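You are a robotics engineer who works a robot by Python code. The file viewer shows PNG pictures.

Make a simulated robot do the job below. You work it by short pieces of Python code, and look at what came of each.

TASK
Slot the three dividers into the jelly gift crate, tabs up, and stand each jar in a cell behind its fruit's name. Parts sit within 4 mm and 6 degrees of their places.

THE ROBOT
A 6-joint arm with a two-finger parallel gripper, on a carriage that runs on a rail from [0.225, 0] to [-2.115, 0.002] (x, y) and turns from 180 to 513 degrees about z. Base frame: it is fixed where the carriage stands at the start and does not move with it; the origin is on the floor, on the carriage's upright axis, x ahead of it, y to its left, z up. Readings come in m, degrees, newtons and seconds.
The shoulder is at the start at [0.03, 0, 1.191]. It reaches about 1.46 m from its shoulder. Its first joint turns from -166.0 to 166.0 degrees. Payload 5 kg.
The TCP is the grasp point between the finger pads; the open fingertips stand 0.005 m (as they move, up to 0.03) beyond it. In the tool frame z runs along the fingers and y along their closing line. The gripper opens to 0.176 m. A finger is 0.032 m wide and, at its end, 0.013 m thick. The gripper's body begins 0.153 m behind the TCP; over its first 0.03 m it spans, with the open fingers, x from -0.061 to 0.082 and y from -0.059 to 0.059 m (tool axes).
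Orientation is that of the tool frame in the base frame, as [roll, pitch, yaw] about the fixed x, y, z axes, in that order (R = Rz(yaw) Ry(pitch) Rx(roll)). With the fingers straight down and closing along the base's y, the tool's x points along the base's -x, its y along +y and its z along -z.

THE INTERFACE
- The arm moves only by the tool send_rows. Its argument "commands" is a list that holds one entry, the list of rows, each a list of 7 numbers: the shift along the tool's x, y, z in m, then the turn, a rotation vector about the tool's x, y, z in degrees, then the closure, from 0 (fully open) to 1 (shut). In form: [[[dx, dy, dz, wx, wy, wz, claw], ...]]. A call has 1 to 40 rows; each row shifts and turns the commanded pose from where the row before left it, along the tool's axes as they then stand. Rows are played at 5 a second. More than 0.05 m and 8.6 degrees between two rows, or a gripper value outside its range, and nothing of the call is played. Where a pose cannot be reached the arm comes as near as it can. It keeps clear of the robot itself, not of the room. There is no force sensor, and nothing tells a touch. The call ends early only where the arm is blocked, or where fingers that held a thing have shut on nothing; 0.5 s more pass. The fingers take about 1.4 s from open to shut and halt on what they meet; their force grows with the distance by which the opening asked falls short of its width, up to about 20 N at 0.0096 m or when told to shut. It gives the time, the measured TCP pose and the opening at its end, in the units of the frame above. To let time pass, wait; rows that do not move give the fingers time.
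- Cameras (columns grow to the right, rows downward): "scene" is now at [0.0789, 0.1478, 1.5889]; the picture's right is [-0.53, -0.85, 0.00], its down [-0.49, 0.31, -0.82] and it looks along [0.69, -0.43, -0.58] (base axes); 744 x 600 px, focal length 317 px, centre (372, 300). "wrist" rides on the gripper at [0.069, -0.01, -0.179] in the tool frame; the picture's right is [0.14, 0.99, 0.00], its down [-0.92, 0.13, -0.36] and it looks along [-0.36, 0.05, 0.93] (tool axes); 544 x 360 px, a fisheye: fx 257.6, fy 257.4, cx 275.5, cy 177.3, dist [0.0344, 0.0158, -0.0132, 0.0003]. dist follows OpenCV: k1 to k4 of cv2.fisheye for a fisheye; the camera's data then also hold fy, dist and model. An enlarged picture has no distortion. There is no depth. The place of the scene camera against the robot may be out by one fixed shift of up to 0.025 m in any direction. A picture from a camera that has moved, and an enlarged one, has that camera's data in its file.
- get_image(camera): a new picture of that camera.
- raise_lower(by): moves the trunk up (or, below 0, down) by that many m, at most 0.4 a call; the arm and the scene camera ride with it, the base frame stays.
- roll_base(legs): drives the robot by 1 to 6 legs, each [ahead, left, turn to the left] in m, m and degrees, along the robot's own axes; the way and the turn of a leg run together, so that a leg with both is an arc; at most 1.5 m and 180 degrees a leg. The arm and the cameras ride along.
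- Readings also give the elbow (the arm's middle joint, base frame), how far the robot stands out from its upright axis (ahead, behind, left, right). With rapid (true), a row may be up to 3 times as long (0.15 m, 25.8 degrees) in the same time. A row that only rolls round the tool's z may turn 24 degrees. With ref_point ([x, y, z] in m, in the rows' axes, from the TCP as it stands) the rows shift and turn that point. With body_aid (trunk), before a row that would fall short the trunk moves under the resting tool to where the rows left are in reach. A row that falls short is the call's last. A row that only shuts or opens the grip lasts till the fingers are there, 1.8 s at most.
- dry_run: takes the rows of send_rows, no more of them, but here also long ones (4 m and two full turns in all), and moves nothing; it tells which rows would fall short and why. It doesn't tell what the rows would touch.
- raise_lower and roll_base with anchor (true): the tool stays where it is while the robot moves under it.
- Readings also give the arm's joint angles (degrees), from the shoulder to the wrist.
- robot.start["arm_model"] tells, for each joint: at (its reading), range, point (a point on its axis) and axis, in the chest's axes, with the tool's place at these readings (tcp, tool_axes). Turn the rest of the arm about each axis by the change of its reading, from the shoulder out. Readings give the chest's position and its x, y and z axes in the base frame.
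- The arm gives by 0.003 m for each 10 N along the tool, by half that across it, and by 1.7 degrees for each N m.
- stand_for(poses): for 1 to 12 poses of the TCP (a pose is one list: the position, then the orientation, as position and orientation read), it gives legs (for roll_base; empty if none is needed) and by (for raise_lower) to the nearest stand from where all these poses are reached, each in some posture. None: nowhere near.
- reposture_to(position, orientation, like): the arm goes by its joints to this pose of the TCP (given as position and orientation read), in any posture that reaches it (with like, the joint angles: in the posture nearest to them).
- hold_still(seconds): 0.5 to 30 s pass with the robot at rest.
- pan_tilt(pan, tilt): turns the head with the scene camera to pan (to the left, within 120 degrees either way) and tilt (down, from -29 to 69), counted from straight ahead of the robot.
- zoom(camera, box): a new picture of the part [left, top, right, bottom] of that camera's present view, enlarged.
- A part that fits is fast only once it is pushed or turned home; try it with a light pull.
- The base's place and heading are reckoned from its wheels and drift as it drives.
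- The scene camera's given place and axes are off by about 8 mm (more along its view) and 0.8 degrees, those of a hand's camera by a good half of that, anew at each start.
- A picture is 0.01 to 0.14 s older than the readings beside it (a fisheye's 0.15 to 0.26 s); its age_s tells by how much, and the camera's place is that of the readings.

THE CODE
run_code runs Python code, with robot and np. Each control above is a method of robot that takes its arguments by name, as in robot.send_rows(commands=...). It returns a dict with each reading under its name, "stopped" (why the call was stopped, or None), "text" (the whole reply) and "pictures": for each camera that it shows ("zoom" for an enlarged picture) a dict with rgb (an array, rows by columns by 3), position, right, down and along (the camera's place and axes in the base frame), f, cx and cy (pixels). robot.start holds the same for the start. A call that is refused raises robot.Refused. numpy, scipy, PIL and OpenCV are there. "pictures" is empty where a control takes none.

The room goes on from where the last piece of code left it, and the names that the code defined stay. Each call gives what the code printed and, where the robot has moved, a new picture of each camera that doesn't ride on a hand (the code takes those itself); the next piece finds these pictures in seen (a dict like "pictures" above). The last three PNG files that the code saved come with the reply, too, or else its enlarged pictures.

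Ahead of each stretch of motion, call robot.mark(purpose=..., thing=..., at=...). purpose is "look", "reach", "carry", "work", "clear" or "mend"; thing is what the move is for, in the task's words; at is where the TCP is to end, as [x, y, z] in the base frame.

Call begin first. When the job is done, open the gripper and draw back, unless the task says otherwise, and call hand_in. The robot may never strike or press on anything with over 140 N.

Request:
begin()

```text
The code runs in /workdir/runs/start0.
clock: 0.0
position: [0.2583, -0.648, 1.0912]
orientation: [-179.9, -0.1, -179.9]
grip_width: 0.176
joint angles: [70.6, 27.6, 0.0, 110.9, 0.0, 41.5, -70.6]
elbow: [0.1424, -0.3184, 1.7439]
trunk travel left (down, up): [-0.158, 0.192]
robot x, y, heading: [0.0018, -0.0009, 0.2]
stands out: [0.455, 2.345, 0.362, 0.767]
chest position: [0.0004, 0.0005, 1.1909]
chest axes: [[1.0, 0.0, 0.0], [0.0, 1.0, 0.0], [0.0, 0.0, 1.0]]
head pan, tilt: [-32.2, 35.3]
at 0 s; pictures: scene
```

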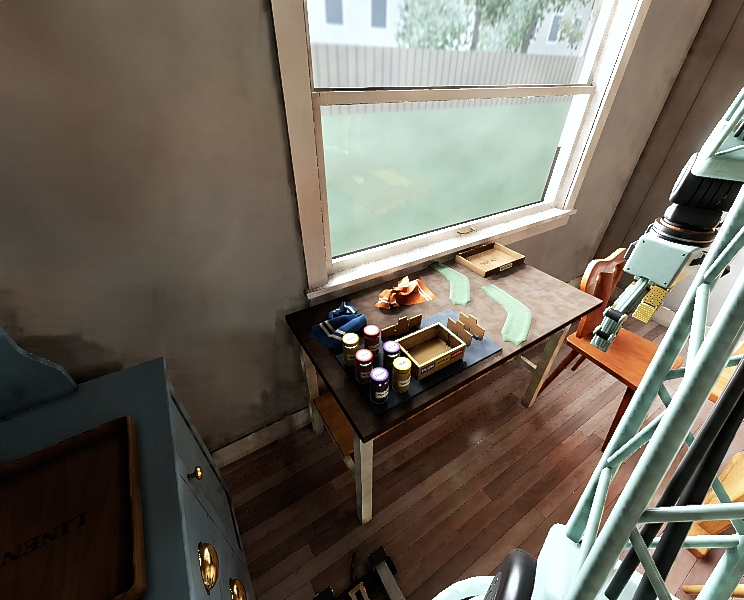

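```python
import json
print({k:v for k,v in robot.start.items() if k not in('pictures',)})
for k,p in robot.start['pictures'].items(): print(k,{a:b for a,b in p.items() if a!='rgb'})
z=robot.zoom(camera='scene',box=[330,290,510,420])
print(z['text'])
print({a:b for a,b in z['pictures']['zoom'].items() if a!='rgb'})
```

```text
{'stopped': None, 'text': 'clock: 0.0\nposition: [0.2583, -0.648, 1.0912]\norientation: [-179.9, -0.1, -179.9]\ngrip_width: 0.176\njoint angles: [70.6, 27.6, 0.0, 110.9, 0.0, 41.5, -70.6]\nelbow: [0.1424, -0.3184, 1.7439]\ntrunk travel left (down, up): [-0.158, 0.192]\nrobot x, y, heading: [0.0018, -0.0009, 0.2]\nstands out: [0.455, 2.345, 0.362, 0.767]\nchest position: [0.0004, 0.0005, 1.1909]\nchest axes: [[1.0, 0.0, 0.0], [0.0, 1.0, 0.0], [0.0, 0.0, 1.0]]\nhead pan, tilt: [-32.2, 35.3]', 'clock': 0.0, 'position': [0.2583, -0.648, 1.0912], 'orientation': [-179.9, -0.1, -179.9], 'grip_width': 0.176, 'joint angles': [70.6, 27.6, 0.0, 110.9, 0.0, 41.5, -70.6], 'elbow': [0.1424, -0.3184, 1.7439], 'trunk travel left (down, up)': [-0.158, 0.192], 'robot x, y, heading': [0.0018, -0.0009, 0.2], 'stands out': [0.455, 2.345, 0.362, 0.767], 'chest position': [0.0004, 0.0005, 1.1909], 'chest axes': [[1.0, 0.0, 0.0], [0.0, 1.0, 0.0], [0.0, 0.0, 1.0]], 'head pan, tilt': [-32.2, 35.3], 'arm_model': {'at': [70.56, 27.55, 0.0, 110.92, 0.0, 41.53, -70.56], 'range': [[-164.0, 164.0], [-84.0, 118.0], [0.0, 0.0], [2.0, 147.0], [-164.0, 164.0], [-115.0, 115.0], [-172.0, 172.0]], 'point': [[0.03, 0.0, -0.178], [0.03, 0.0, 0.0], [0.06, -0.085, 0.1728], [0.1433, -0.321, 0.5551], [0.1877, -0.4469, 0.4723], [0.2583, -0.6468, 0.2328], [0.2583, -0.6468, 0.1628]], 'axis': [[0.0, 0.0, -1.0], [0.943, 0.3329, 0.0], [0.0, 0.0, 0.0], [0.943, 0.3329, 0.0], [0.2207, -0.6252, -0.7486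], [0.943, 0.3329, -0.0001], [0.0, 0.0, -1.0]], 'slides': [False, False, False, False, False, False, False], 'tcp': [0.2583, -0.6469, -0.1002], 'tool_axes': [[-1.0, -0.0001, 0.0], [-0.0001, 1.0, 0.0], [0.0, 0.0, -1.0]]}}
scene {'position': array([0.0789, 0.1478, 1.5889]), 'right': array([-0.5324, -0.8465,  0.    ]), 'down': array([-0.4893,  0.3077, -0.816 ]), 'along': array([ 0.6908, -0.4344, -0.578 ]), 'f': 317.1, 'cx': 372.0, 'cy': 300.0, 'age_s': 0.118}
wrist {'position': array([ 0.1885, -0.656 ,  1.2716]), 'right': array([-1.371e-01,  9.906e-01,  1.000e-04]), 'down': array([0.9231, 0.1277, 0.3628]), 'along': array([ 0.3594,  0.0498, -0.9318]), 'f': 257.6, 'cx': 275.5, 'cy': 177.3, 'fy': 257.4, 'dist': array([ 0.0344,  0.0158, -0.0132,  0.0003]), 'model': 'fisheye', 'age_s': 0.233}
4.13 times; it has an f, cx and cy of its own
{'position': array([0.0789, 0.1478, 1.5889]), 'right': array([-0.5324, -0.8465,  0.    ]), 'down': array([-0.4893,  0.3077, -0.816 ]), 'along': array([ 0.6908, -0.4344, -0.578 ]), 'f': 1310.8, 'cx': 173.6, 'cy': 72.7, 'age_s': 0.118}
at 0 s; pictures: 002_zoom.png
```

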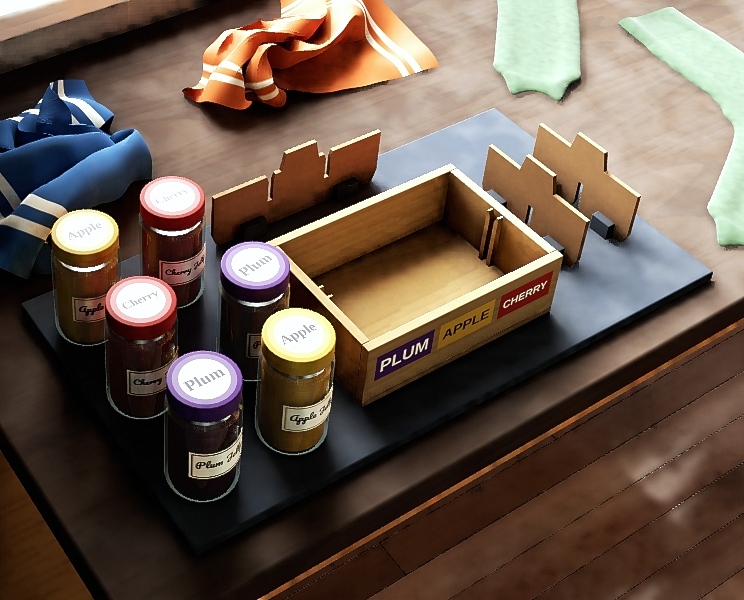

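```python
from PIL import Image
import cv2
def save(p,name,scale=1):
    im=Image.fromarray(np.asarray(p['rgb']).astype(np.uint8))
    if scale!=1: im=im.resize((int(im.width*scale),int(im.height*scale)),Image.LANCZOS)
    im.save(name)
Z={}
def zoom(name,box,cam='scene',scale=1):
    z=robot.zoom(camera=cam,box=box)['pictures']['zoom']; Z[name]=z; save(z,name+'.png',scale); return z
zoom('a',[374,305,448,365],scale=1.5)
zoom('b',[420,305,494,365],scale=1.5)
save(robot.start['pictures']['wrist'],'w.png',2)
```

```text
at 0 s; pictures: a.png, b.png, w.png
```

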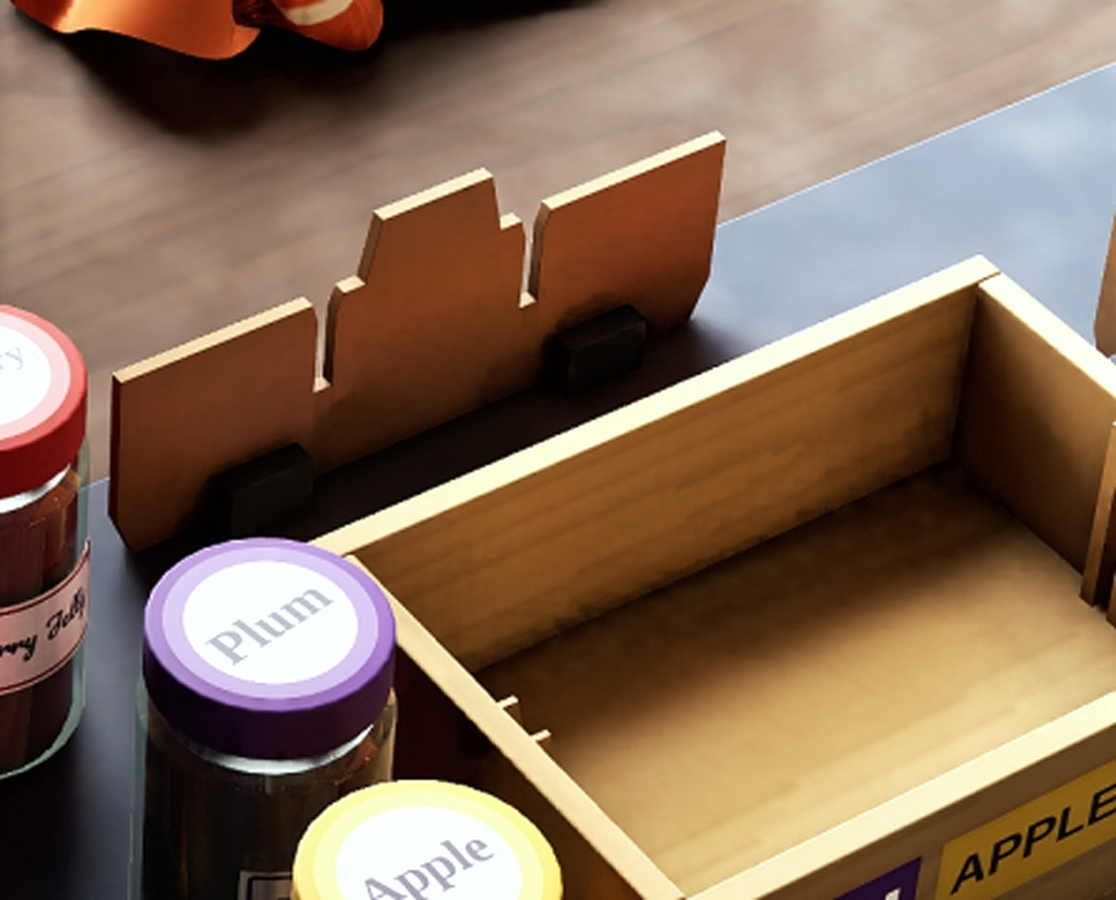

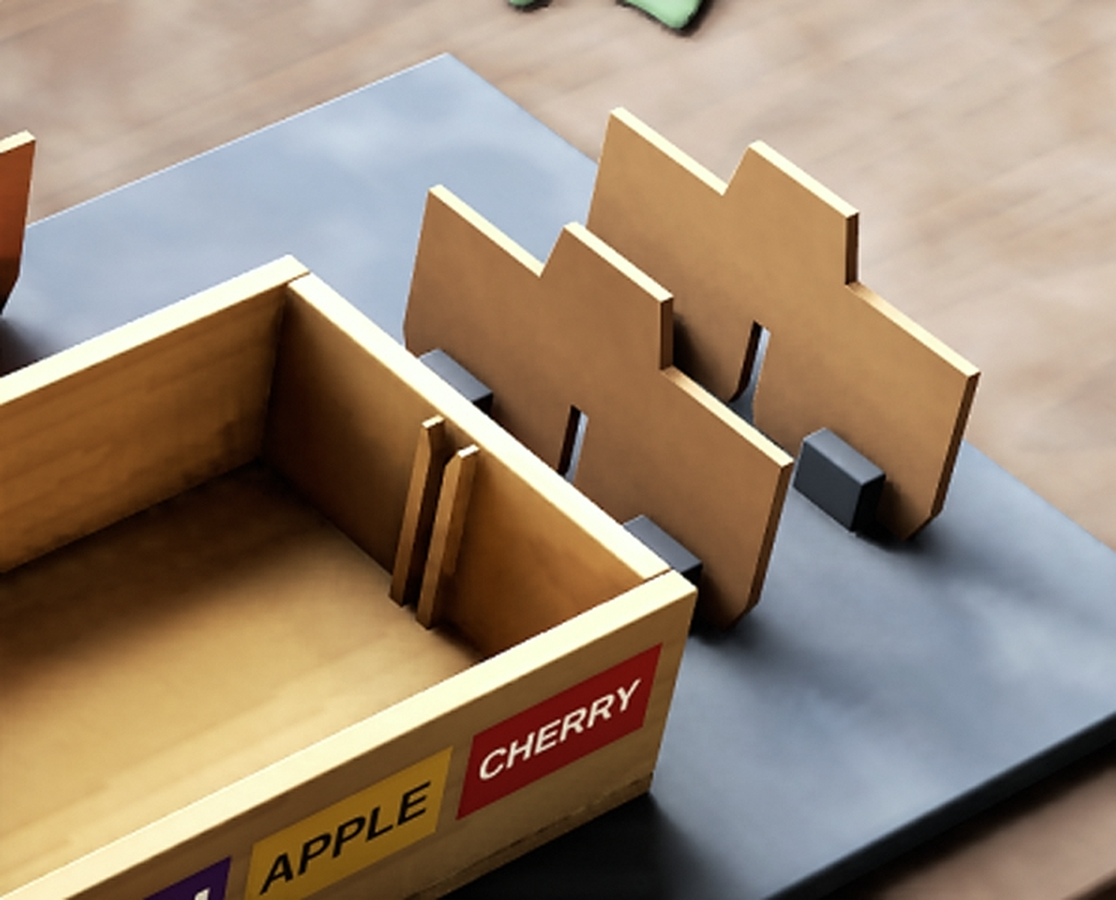

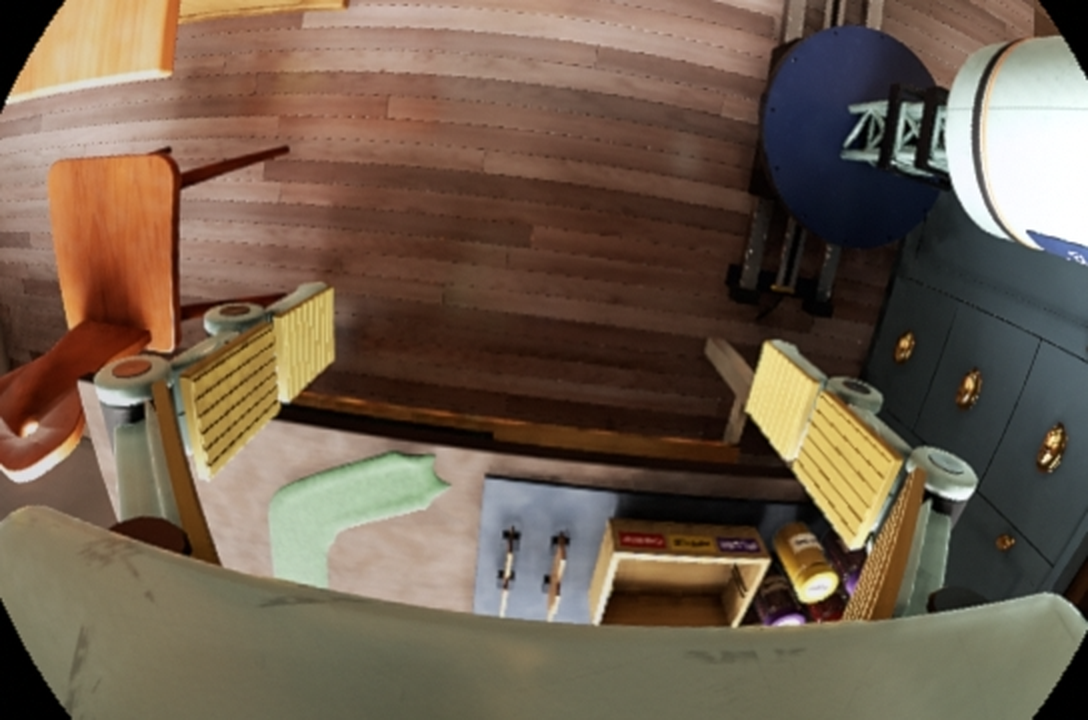

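```python
zoom('w1',[228,226,428,326],cam='wrist',scale=2)
print({a:b for a,b in Z['w1'].items() if a!='rgb'}, Z['w1']['rgb'].shape)
zoom('c',[390,320,474,392],scale=1.5)
zoom('d',[332,320,424,420],scale=1.5)
for k in 'abcd': print(k,Z[k]['rgb'].shape,Z[k]['f'],Z[k]['cx'],Z[k]['cy'])
```

```text
{'position': array([ 0.1885, -0.656 ,  1.2716]), 'right': array([-1.371e-01,  9.906e-01,  1.000e-04]), 'down': array([0.9231, 0.1277, 0.3628]), 'along': array([ 0.3594,  0.0498, -0.9318]), 'f': 570.3, 'cx': 117.9, 'cy': 8.8, 'age_s': 0.233} (544, 544, 3)
a (600, 744, 3) 3171.3 -18.0 -50.0
b (600, 744, 3) 3171.3 -478.0 -50.0
c (600, 744, 3) 2642.7 -128.0 -166.7
d (600, 744, 3) 1902.8 336.0 -120.0
at 0 s; pictures: w1.png, c.png, d.png
```

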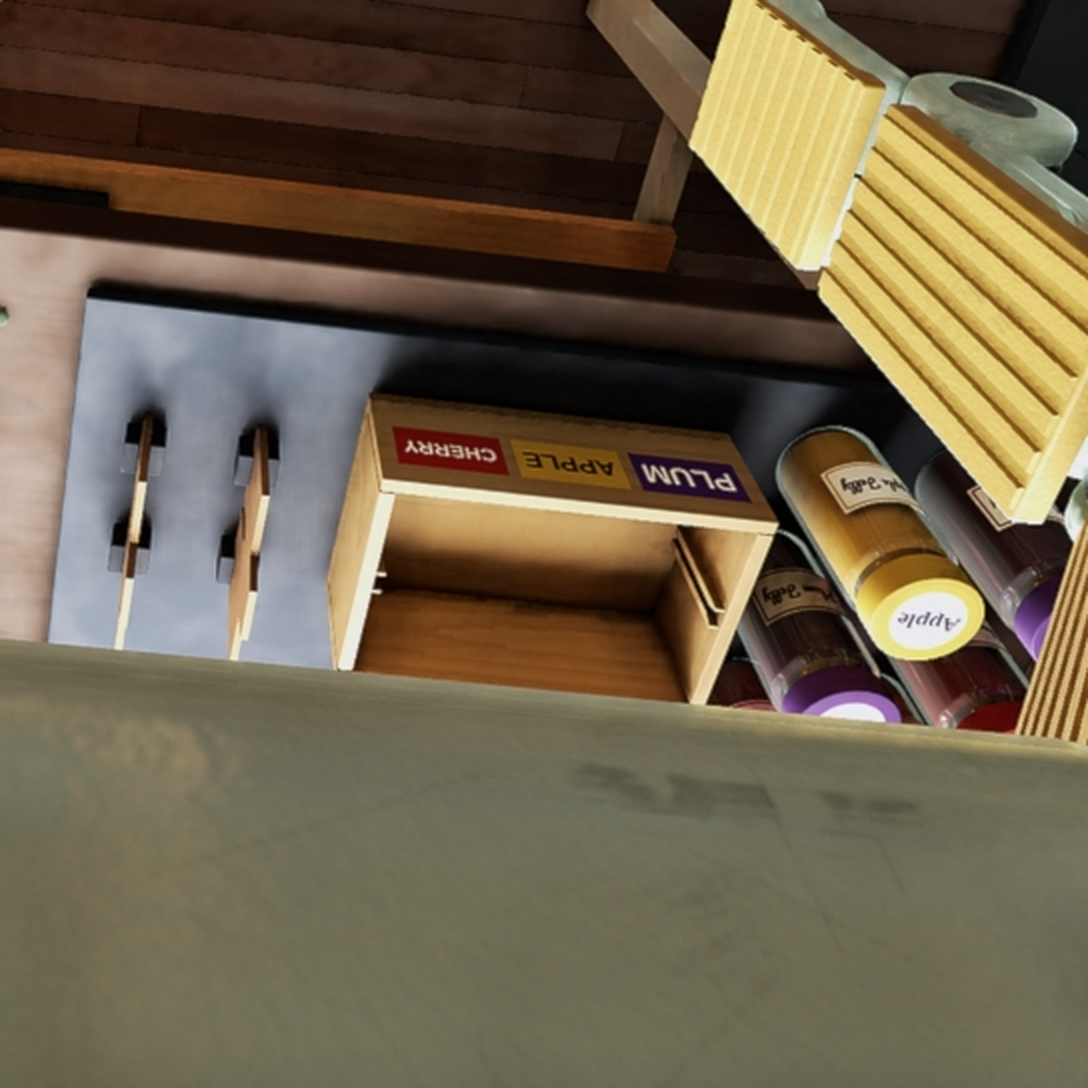

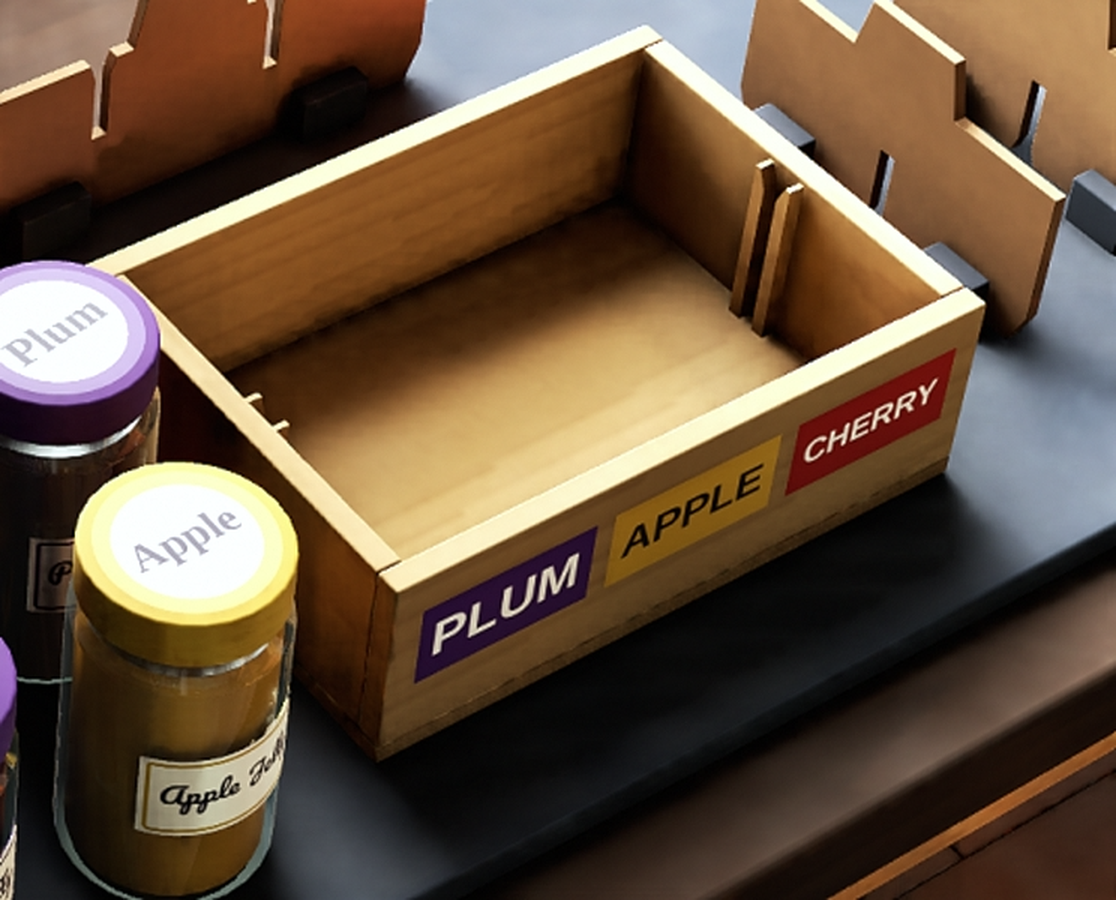

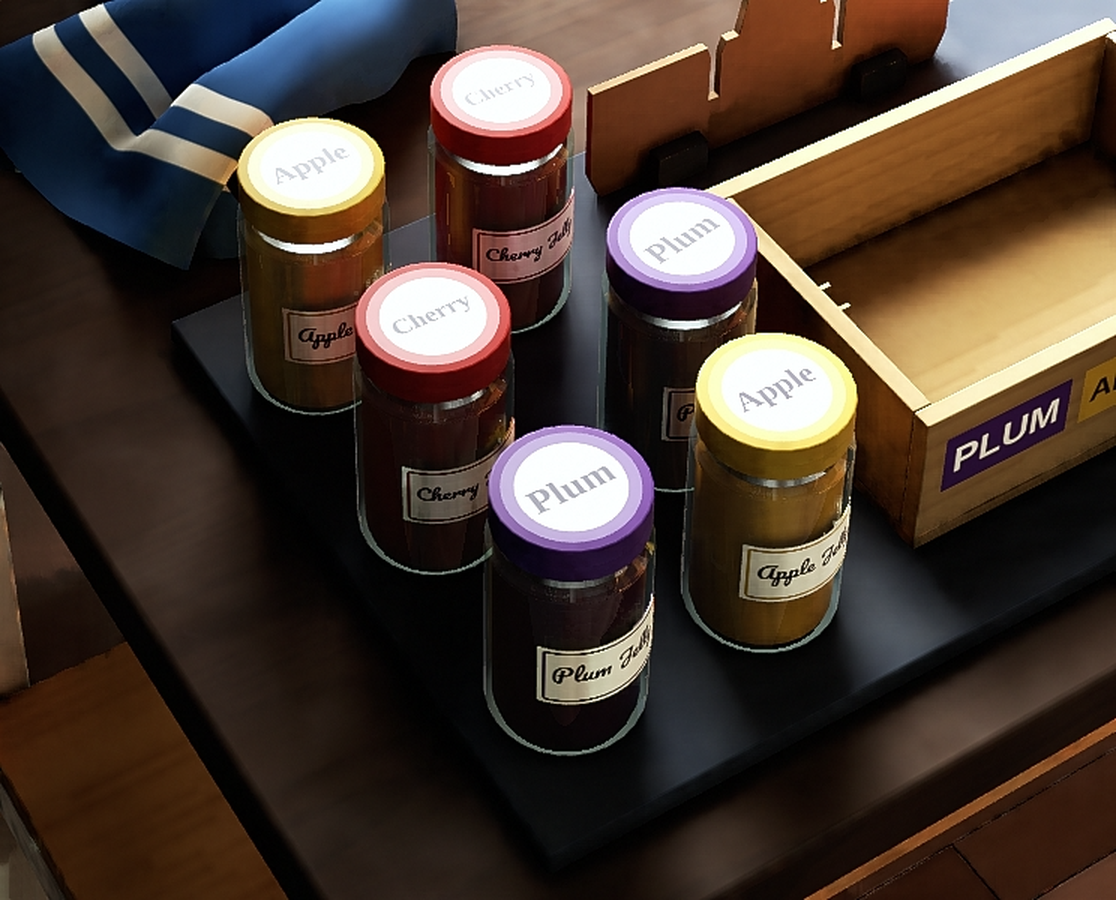

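```python
from scipy.spatial.transform import Rotation as Rot
np.set_printoptions(precision=4,suppress=True)
def ray(p,u,v,s=1):
    u=(u+0.5)/s-0.5; v=(v+0.5)/s-0.5
    if p.get('model')=='fisheye':
        K=np.array([[p['f'],0,p['cx']],[0,p['fy'],p['cy']],[0,0,1]])
        x,y=cv2.fisheye.undistortPoints(np.array([[[u,v]]],float),K,np.array(p['dist']))[0,0]
    else: x=(u-p['cx'])/p['f']; y=(v-p['cy'])/p['f']
    d=p['along']+x*p['right']+y*p['down']
    return np.array(p['position']),d/np.linalg.norm(d)
def tri(rs):
    A=np.zeros((3,3));b=np.zeros(3)
    for o,d in rs:
        M=np.eye(3)-np.outer(d,d);A+=M;b+=M@o
    x=np.linalg.solve(A,b)
    return x,[round(float(np.linalg.norm(np.cross(x-o,d))),4) for o,d in rs]
def onz(r,z):
    o,d=r; return o+d*(z-o[2])/d[2]
for n,c,w in [('ftP',(397,592),(779,524)),('ftC',(984,305),(381,480)),('fbP',(379,761),(729,434)),('fbC',(946,472),(371,395)),('apple',(186,538),(926,618))]:
    print(n,tri([ray(Z['c'],*c,1.5),ray(Z['w1'],*w,2)]))
```

```text
ftP (array([ 0.5769, -0.3385,  0.8489]), [0.0019, 0.0019])
ftC (array([ 0.5717, -0.5347,  0.8527]), [0.0009, 0.0009])
fbP (array([ 0.5758, -0.3384,  0.7879]), [0.0016, 0.0016])
fbC (array([ 0.5706, -0.5328,  0.793 ]), [0.0, 0.0])
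apple (array([ 0.5902, -0.2815,  0.8858]), [0.0035, 0.0035])
at 0 s; pictures: none, as the robot has not moved
```

```python
def P(k,u,v,z,s=1.5): return onz(ray(Z[k],u,v,s),z)
print('rim',[P('c',*q,0.851) for q in [(397,592),(984,305),(645,26)]])
print('rim inner',[P('c',*q,0.851) for q in [(400,561),(943,295),(644,47),(124,273)]])
print('floor',[P('c',*q,0.796) for q in [(622,195),(730,309),(753,330)]])
print('guides tops', [P('c',*q,0.846) for q in [(765,163),(794,188),(254,398),(281,425)]])
# jars
for n,q in [('apple1',(776,391)),('plum1',(571,487)),('cherry1',(433,316)),('apple2',(311,166)),('cherry2',(501,90)),('plum2',(682,239))]:
    print(n,P('d',*q,0.888))
print(P('d',489,487,.888)-P('d',655,487,.888))
# long divider bottom corners
print('long',P('a',133,552,0.79),P('a',690,318,0.79))
print('short2',P('b',910,540,0.79),'short1',P('b',727,629,0.79))
def onplane(r,p0,n):
    o,d=r;return o+d*np.dot(np.array(p0)-o,n)/np.dot(d,n)
A=P('a',133,552,0.79);B=P('a',690,318,0.79)
n=np.cross(B-A,[0,0,1]);n/=np.linalg.norm(n)
for q in [(120,383),(311,305),(321,390),(364,284),(383,221),(492,177),(503,227),(528,307),(724,140)]:
    print(q,onplane(ray(Z['a'],*q,1.5),A,n))
```

```text
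rim [array([ 0.5777, -0.3382,  0.851 ]), array([ 0.574, -0.537,  0.851]), array([ 0.7117, -0.54  ,  0.851 ])]
rim inner [array([ 0.5853, -0.3453,  0.851 ]), array([ 0.5826, -0.5305,  0.851 ]), array([ 0.7046, -0.5332,  0.851 ]), array([ 0.7073, -0.3486,  0.851 ])]
floor [array([ 0.7025, -0.5315,  0.796 ]), array([ 0.6487, -0.5248,  0.796 ]), array([ 0.6387, -0.5243,  0.796 ])]
guides tops [array([ 0.6519, -0.532 ,  0.846 ]), array([ 0.6397, -0.5315,  0.846 ]), array([ 0.6543, -0.3528,  0.846 ]), array([ 0.6426, -0.3527,  0.846 ])]
apple1 [ 0.5917 -0.281   0.888 ]
plum1 [ 0.5933 -0.2008  0.888 ]
cherry1 [ 0.6818 -0.2026  0.888 ]
apple2 [ 0.7702 -0.2041  0.888 ]
cherry2 [ 0.7691 -0.2848  0.888 ]
plum2 [ 0.6674 -0.2962  0.888 ]
[0.0282 0.0449 0.    ]
long [ 0.788  -0.3443  0.79  ] [ 0.7847 -0.5164  0.79  ]
short2 [ 0.5997 -0.6519  0.79  ] short1 [ 0.6012 -0.5906  0.79  ]
(120, 383) [ 0.7881 -0.3394  0.8467]
(311, 305) [ 0.787  -0.3943  0.8471]
(321, 390) [ 0.787  -0.3987  0.818 ]
(364, 284) [ 0.7867 -0.4099  0.847 ]
(383, 221) [ 0.7867 -0.4145  0.8648]
(492, 177) [ 0.786 -0.447  0.865]
(503, 227) [ 0.786  -0.4517  0.8474]
(528, 307) [ 0.7858 -0.4619  0.8172]
(724, 140) [ 0.7846 -0.521   0.8468]
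at 0 s; pictures: none, as the robot has not moved
```

```python
zoom('g',[570,230,720,360],scale=1.5)
zoom('w2',[60,120,200,250],cam='wrist',scale=1.5)
zoom('w3',[350,150,490,290],cam='wrist',scale=1.5)
for k in ['w2','w3']: print({a:b for a,b in Z[k].items() if a!='rgb'})
```

```text
{'position': array([ 0.1885, -0.656 ,  1.2716]), 'right': array([-0.1371,  0.9906,  0.0001]), 'down': array([0.9231, 0.1277, 0.3628]), 'along': array([ 0.3594,  0.0498, -0.9318]), 'f': 683.1, 'cx': 749.2, 'cy': 243.7, 'age_s': 0.233}
{'position': array([ 0.1885, -0.656 ,  1.2716]), 'right': array([-0.1371,  0.9906,  0.0001]), 'down': array([0.9231, 0.1277, 0.3628]), 'along': array([ 0.3594,  0.0498, -0.9318]), 'f': 644.1, 'cx': -192.0, 'cy': 121.9, 'age_s': 0.233}
at 0 s; pictures: g.png, w2.png, w3.png
```

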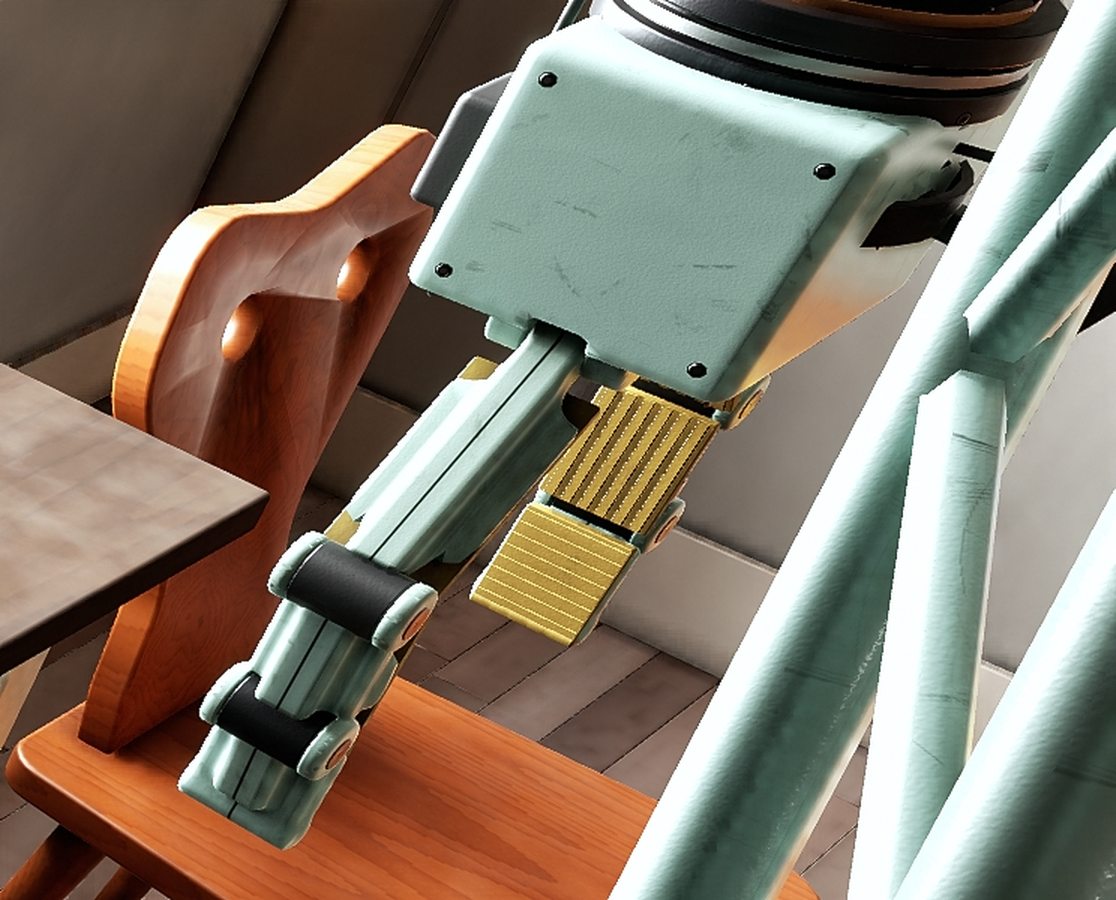

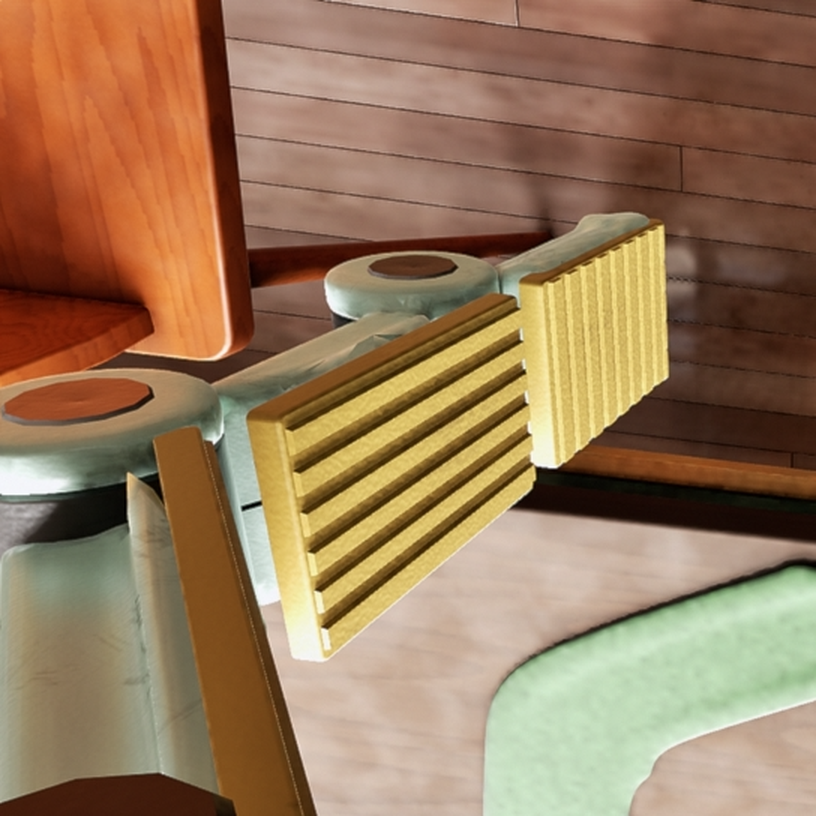

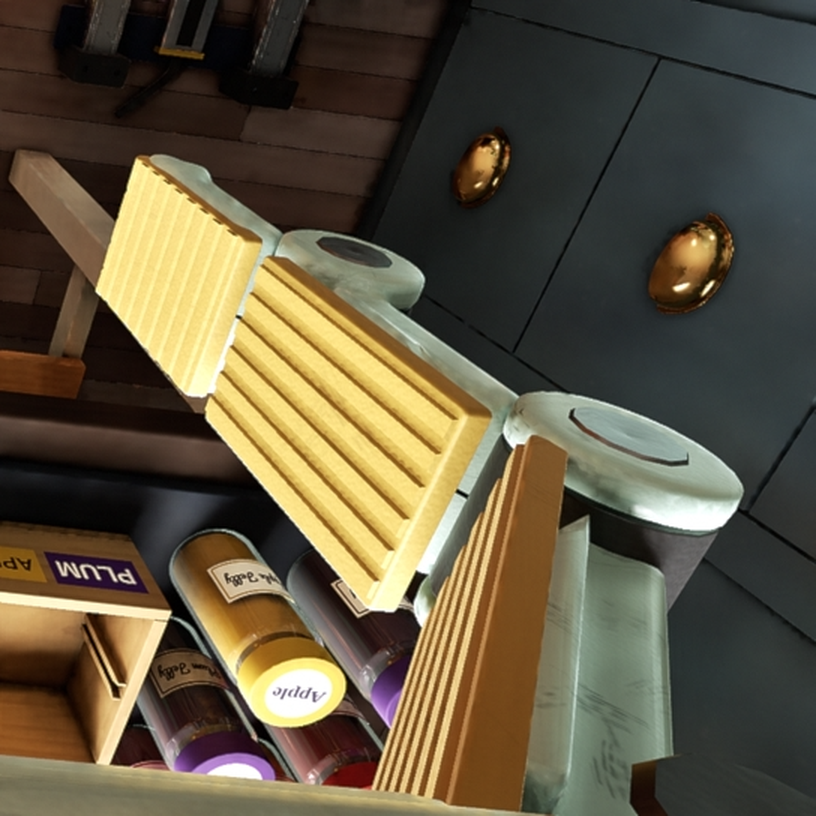

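```python
def Rrpy(o): return Rot.from_euler('xyz',o,degrees=True).as_matrix()
def Ryaw(y): return Rrpy([180,0,y])
w0=robot.start['pictures']['wrist']
Rw=np.array([w0['right'],w0['down'],w0['along']]).T
for nm,(p,R) in {'read':(np.array(robot.start['position']),Rrpy(robot.start['orientation'])),'nom':(np.array([0.2583,-0.6469,1.0908]),Ryaw(180))}.items():
    print(nm,R.T@(w0['position']-p),'\n',R.T@Rw)
p=np.array(robot.start['position']);R=Rrpy(robot.start['orientation'])
for k,y,qs in [('w2',-0.088,[(663,223),(668,378),(548,283),(556,465)]),('w3',0.088,[(135,158),(96,291),(246,241),(191,397)])]:
    for q in qs:
        print(k,q,R.T@(onplane(ray(Z[k],*q,1.5),p+R@[0,y,0],R[:,1])-p))
for q in [(470,597),(571,646),(527,506),(634,549)]:
    print('scene',q,R.T@(onplane(ray(Z['g'],*q,1.5),p+R@[0,-0.088,0],R[:,1])-p))
r=robot.get_image(camera='wrist');print(r['text'],{a:b for a,b in r['pictures']['wrist'].items() if a!='rgb'}, r.keys())
```

```text
read [ 0.0701 -0.0082 -0.1803] 
 [[ 0.1354 -0.9227 -0.3611]
 [ 0.9908  0.1255  0.0508]
 [-0.0016 -0.3646  0.9311]]
nom [ 0.0698 -0.0091 -0.1808] 
 [[ 0.1371 -0.9231 -0.3594]
 [ 0.9906  0.1277  0.0498]
 [-0.0001 -0.3628  0.9318]]
w2 (663, 223) [ 0.0134 -0.088   0.0098]
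w2 (668, 378) [-0.0186 -0.088   0.0102]
w2 (548, 283) [ 0.0141 -0.088  -0.0317]
w2 (556, 465) [-0.0161 -0.088  -0.0331]
w3 (135, 158) [0.0146 0.088  0.0077]
w3 (96, 291) [-0.016   0.088   0.0065]
w3 (246, 241) [ 0.0159  0.088  -0.036 ]
w3 (191, 397) [-0.014   0.088  -0.0368]
scene (470, 597) [-0.0021 -0.088  -0.0057]
scene (571, 646) [ 0.0303 -0.088  -0.0053]
scene (527, 506) [-0.0015 -0.088  -0.0466]
scene (634, 549) [ 0.0304 -0.088  -0.048 ]
taken {'position': array([ 0.1885, -0.656 ,  1.2716]), 'right': array([-0.1371,  0.9906,  0.0001]), 'down': array([0.9231, 0.1277, 0.3628]), 'along': array([ 0.3594,  0.0498, -0.9318]), 'f': 257.6, 'cx': 275.5, 'cy': 177.3, 'fy': 257.4, 'dist': array([ 0.0344,  0.0158, -0.0132,  0.0003]), 'model': 'fisheye', 'age_s': 0.233} dict_keys(['stopped', 'text', 'taken', 'pictures'])
at 0 s; pictures: none, as the robot has not moved
```

```python
CMD={'p':np.array([0.2583,-0.6469,1.0908]),'e':np.array([180.,0,180]),'g':0.0}
LOG=[]
def plan(wps,v=0.2,w=60.,acc=0.5):
    """wps: list of dict(p=,yaw= or e=,g=,r=blend radius,v=speed on the leg to it). returns list of (p,e,g)"""
    pts=[np.r_[CMD['p'],CMD['e'],CMD['g']]];rs=[0];vs=[]
    for q in wps:
        x=pts[-1].copy()
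        if 'p' in q: x[:3]=q['p']
        if 'e' in q: x[3:6]=q['e']
        if 'yaw' in q: x[5]=q['yaw']
        if 'g' in q: x[6]=q['g']
        pts.append(x);rs.append(q.get('r',0));vs.append(q.get('v',v))
    rs[-1]=0
    D=[pts[0]];V=[vs[0]]
    for i in range(1,len(pts)):
        a=D[-1];b=pts[i]
        if rs[i]>0:
            l0=np.linalg.norm((b-pts[i-1])[:3]);l1=np.linalg.norm((pts[i+1]-b)[:3])
            la=np.linalg.norm((b-a)[:3])
            s=b+(pts[i-1]-b)*min(rs[i],la)/l0; e=b+(pts[i+1]-b)*min(rs[i]/l1,0.5 if rs[i+1]>0 else 1)
            for t in np.linspace(0,1,101)[1:]: D.append(a+(s-a)*t);V.append(vs[i-1])
            for t in np.linspace(0,1,101)[1:]: D.append((1-t)**2*s+2*t*(1-t)*b+t*t*e);V.append(vs[i-1]*(1-t)+vs[i]*t)
        else:
            for t in np.linspace(0,1,201)[1:]: D.append(a+(b-a)*t);V.append(vs[i-1])
    D=np.array(D);V=np.array(V)
    dd=np.diff(D,axis=0)
    ds=np.maximum(np.linalg.norm(dd[:,:3],axis=1),np.linalg.norm(dd[:,3:6],axis=1)/40.*V[1:])+1e-9
    u=V.copy();u[0]=0.005;u[-1]=0.005
    for i in range(1,len(u)): u[i]=min(u[i],np.sqrt(u[i-1]**2+2*acc*ds[i-1]))
    for i in range(len(u)-2,-1,-1): u[i]=min(u[i],np.sqrt(u[i+1]**2+2*acc*0.6*ds[i]))
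    T=np.r_[0,np.cumsum(ds/((u[1:]+u[:-1])/2))]
    n=max(1,int(np.ceil(T[-1]/0.2)))
    ts=np.linspace(0,T[-1],n+1)[1:]
    return np.array([np.interp(ts,T,D[:,k]) for k in range(7)]).T
def torows(S):
    p=CMD['p'].copy();R=Rrpy(CMD['e']);rows=[]
    for s in S:
        R2=Rrpy(s[3:6])
        rows.append([float(x) for x in np.r_[R.T@(s[:3]-p),Rot.from_matrix(R.T@R2).as_rotvec(degrees=True),np.clip(s[6],0,1)]])
        p=s[:3];R=R2
    return rows
def play(S):
    global LAST
    r=robot.send_rows(commands=[torows(S)])
    CMD['p']=S[-1][:3].copy();CMD['e']=S[-1][3:6].copy();CMD['g']=float(S[-1][6]);LAST=r
    LOG.append((dict(CMD),r['position'],r['orientation'],r['grip_width']))
    print('rows',len(S),'cmd',CMD['p'],CMD['e'],round(CMD['g'],3),'| meas',r['position'],r['orientation'],'w',r['grip_width'],'d(mm)',np.round((np.array(r['position'])-CMD['p'])*1000,1),'stopped',r['stopped'],'t',r['clock'],'j',r['joint angles'])
    return r
def move(wps,**k): return play(plan(wps,**k))
def dry(wps,**k):
    S=plan(wps,**k);print(len(S),robot.dry_run(commands=[torows(S)])['text'])
def grip(g): return play(np.array([np.r_[CMD['p'],CMD['e'],g]]))
VIEW={}
def wz(name,box,scale=2):
    z=zoom(name,box,'wrist',scale);VIEW[name]=dict(p=CMD['p'].copy(),e=CMD['e'].copy(),s=scale);return z
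def wfull(name,scale=2):
    z=robot.get_image(camera='wrist')['pictures']['wrist'];Z[name]=z;save(z,name+'.png',scale);VIEW[name]=dict(p=CMD['p'].copy(),e=CMD['e'].copy(),s=scale)
    R=Rrpy(CMD['e']);print('cam in tool',R.T@(z['position']-CMD['p']),R.T@z['along'],R.T@z['right']);return z
for k,s in [('w1',2),('w2',1.5),('w3',1.5)]: VIEW[k]=dict(p=CMD['p'].copy(),e=CMD['e'].copy(),s=s)
# sharper start views for calibration
wz('w4',[290,245,390,325]);wz('w5',[230,230,310,320])
w=[dict(p=[0.645,-0.485,0.97],yaw=115,g=0.45)]
dry(w)
```

```text
14 every row is in reach
at 0 s; pictures: scene, w4.png, w5.png
```

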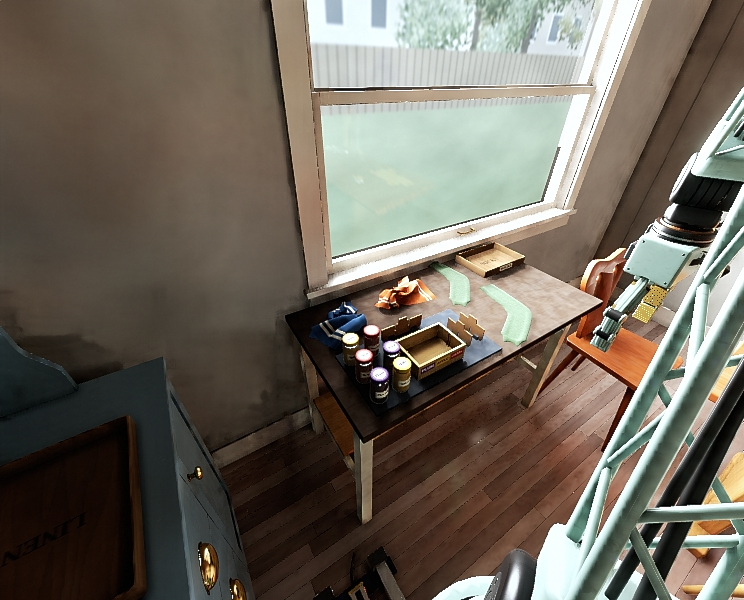

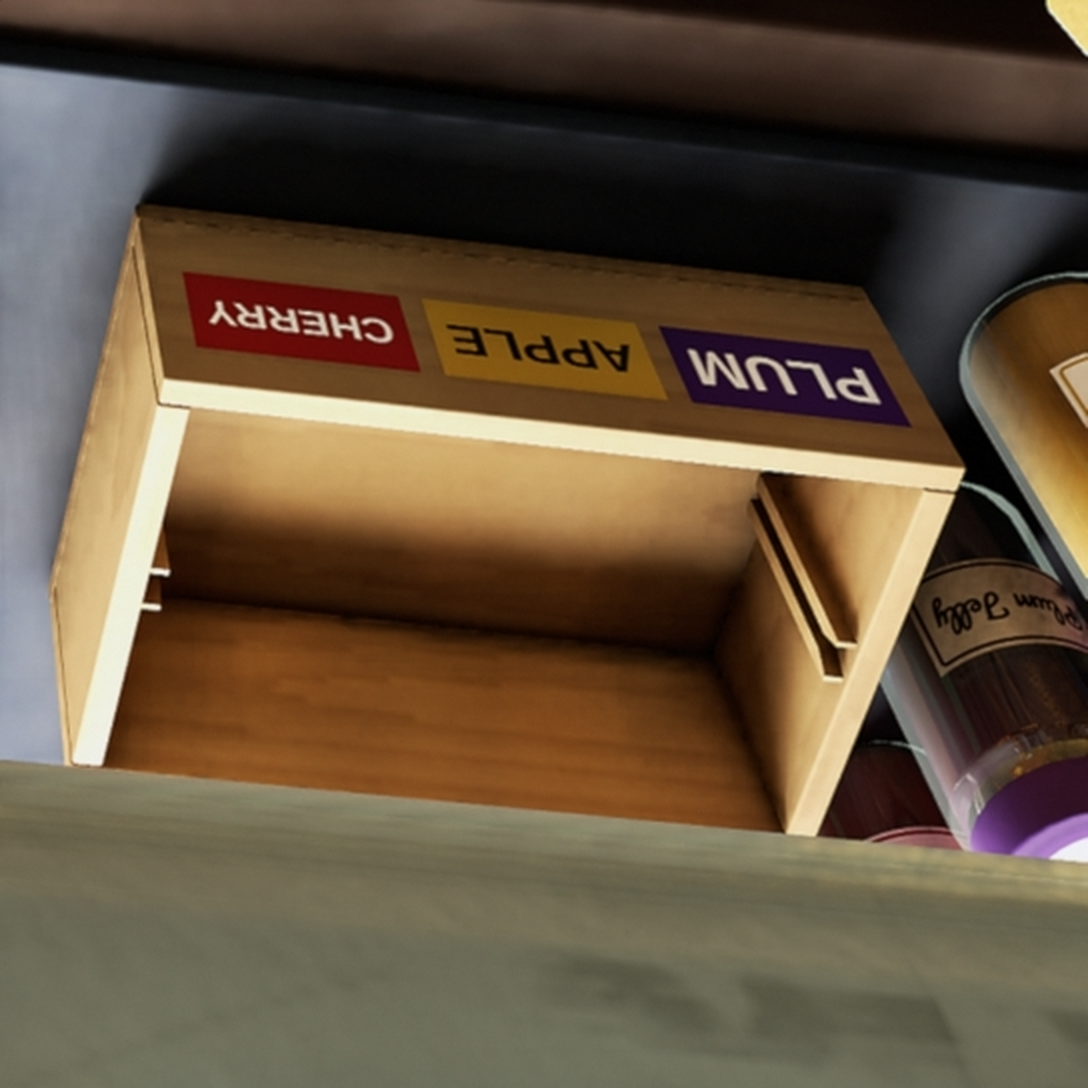

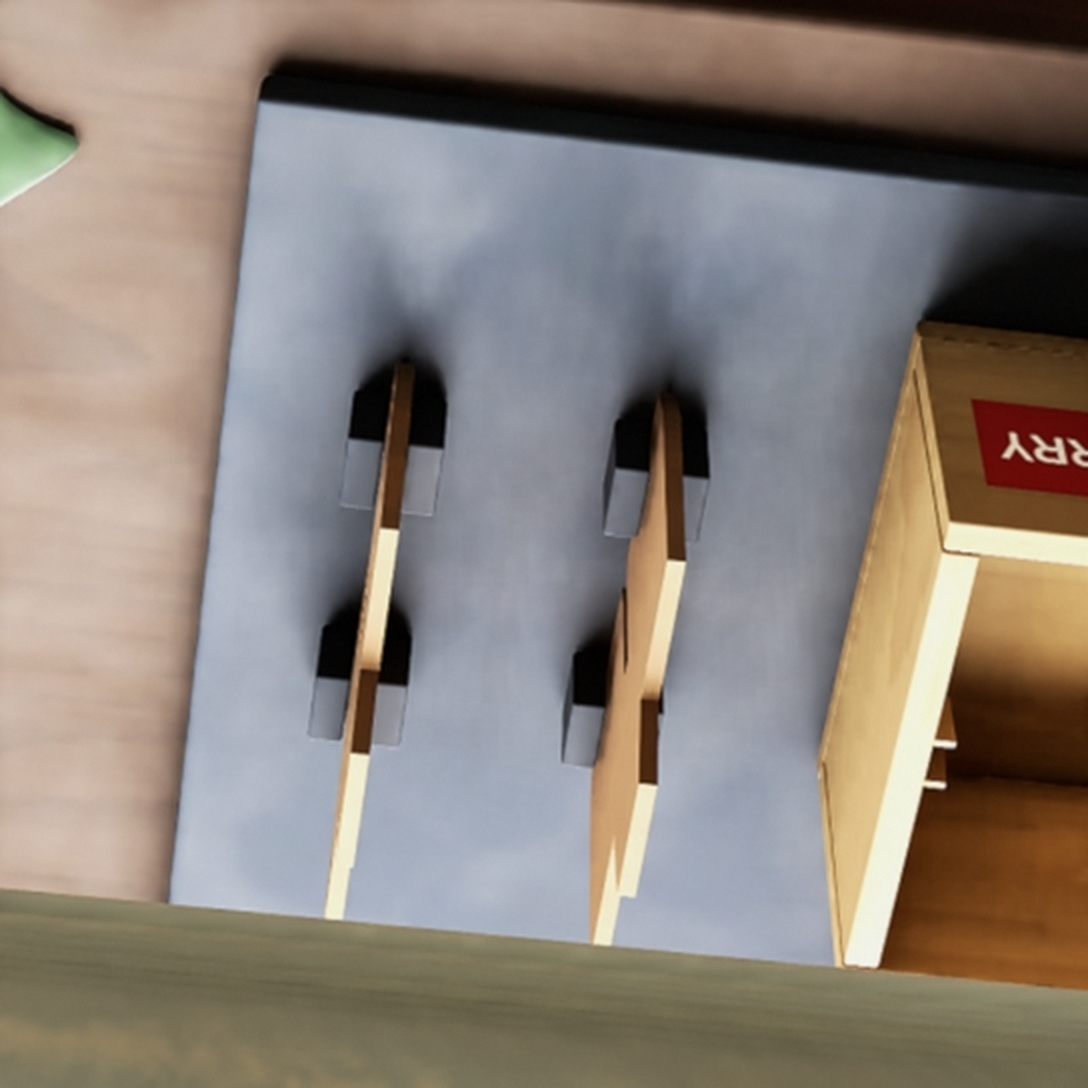

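```python
robot.mark(purpose='reach',thing='long divider',at=[0.787,-0.43,0.87])
move([dict(p=[0.645,-0.485,0.97],yaw=115,g=0.35)])
wfull('m0')
wz('m1',[130,0,420,230])
zoom('s1',[360,240,530,400],scale=1.5)
print(LAST['text'])
```

```text
rows 14 cmd [ 0.645 -0.485  0.97 ] [180.   0. 115.] 0.35 | meas [0.6446, -0.4843, 0.97] [-179.8, -0.1, 115.2] w 0.1144 d(mm) [-0.4  0.7  0. ] stopped None t 3.3 j [38.2, 41.2, 0.0, 101.5, -0.3, 37.4, 26.8]
cam in tool [ 0.071  -0.0112 -0.1796] [-0.3589  0.0479  0.9321] [0.1427 0.9897 0.004 ]
clock: 3.3
position: [0.6446, -0.4843, 0.97]
orientation: [-179.8, -0.1, 115.2]
grip_width: 0.1144
joint angles: [38.2, 41.2, 0.0, 101.5, -0.3, 37.4, 26.8]
elbow: [0.3918, -0.2859, 1.6489]
joints allow a turn about the tool's z of: [140.0, -200.0]
trunk travel left (down, up): [-0.158, 0.192]
robot x, y, heading: [0.0018, -0.0009, 0.2]
stands out: [0.728, 2.345, 0.362, 0.555]
chest position: [0.0005, 0.0004, 1.1909]
chest axes: [[1.0, 0.0, -0.0001], [0.0, 1.0, 0.0001], [0.0001, -0.0001, 1.0]]
head pan, tilt: [-32.2, 35.3]
at 3 s; pictures: scene, m0.png, m1.png, s1.png
```

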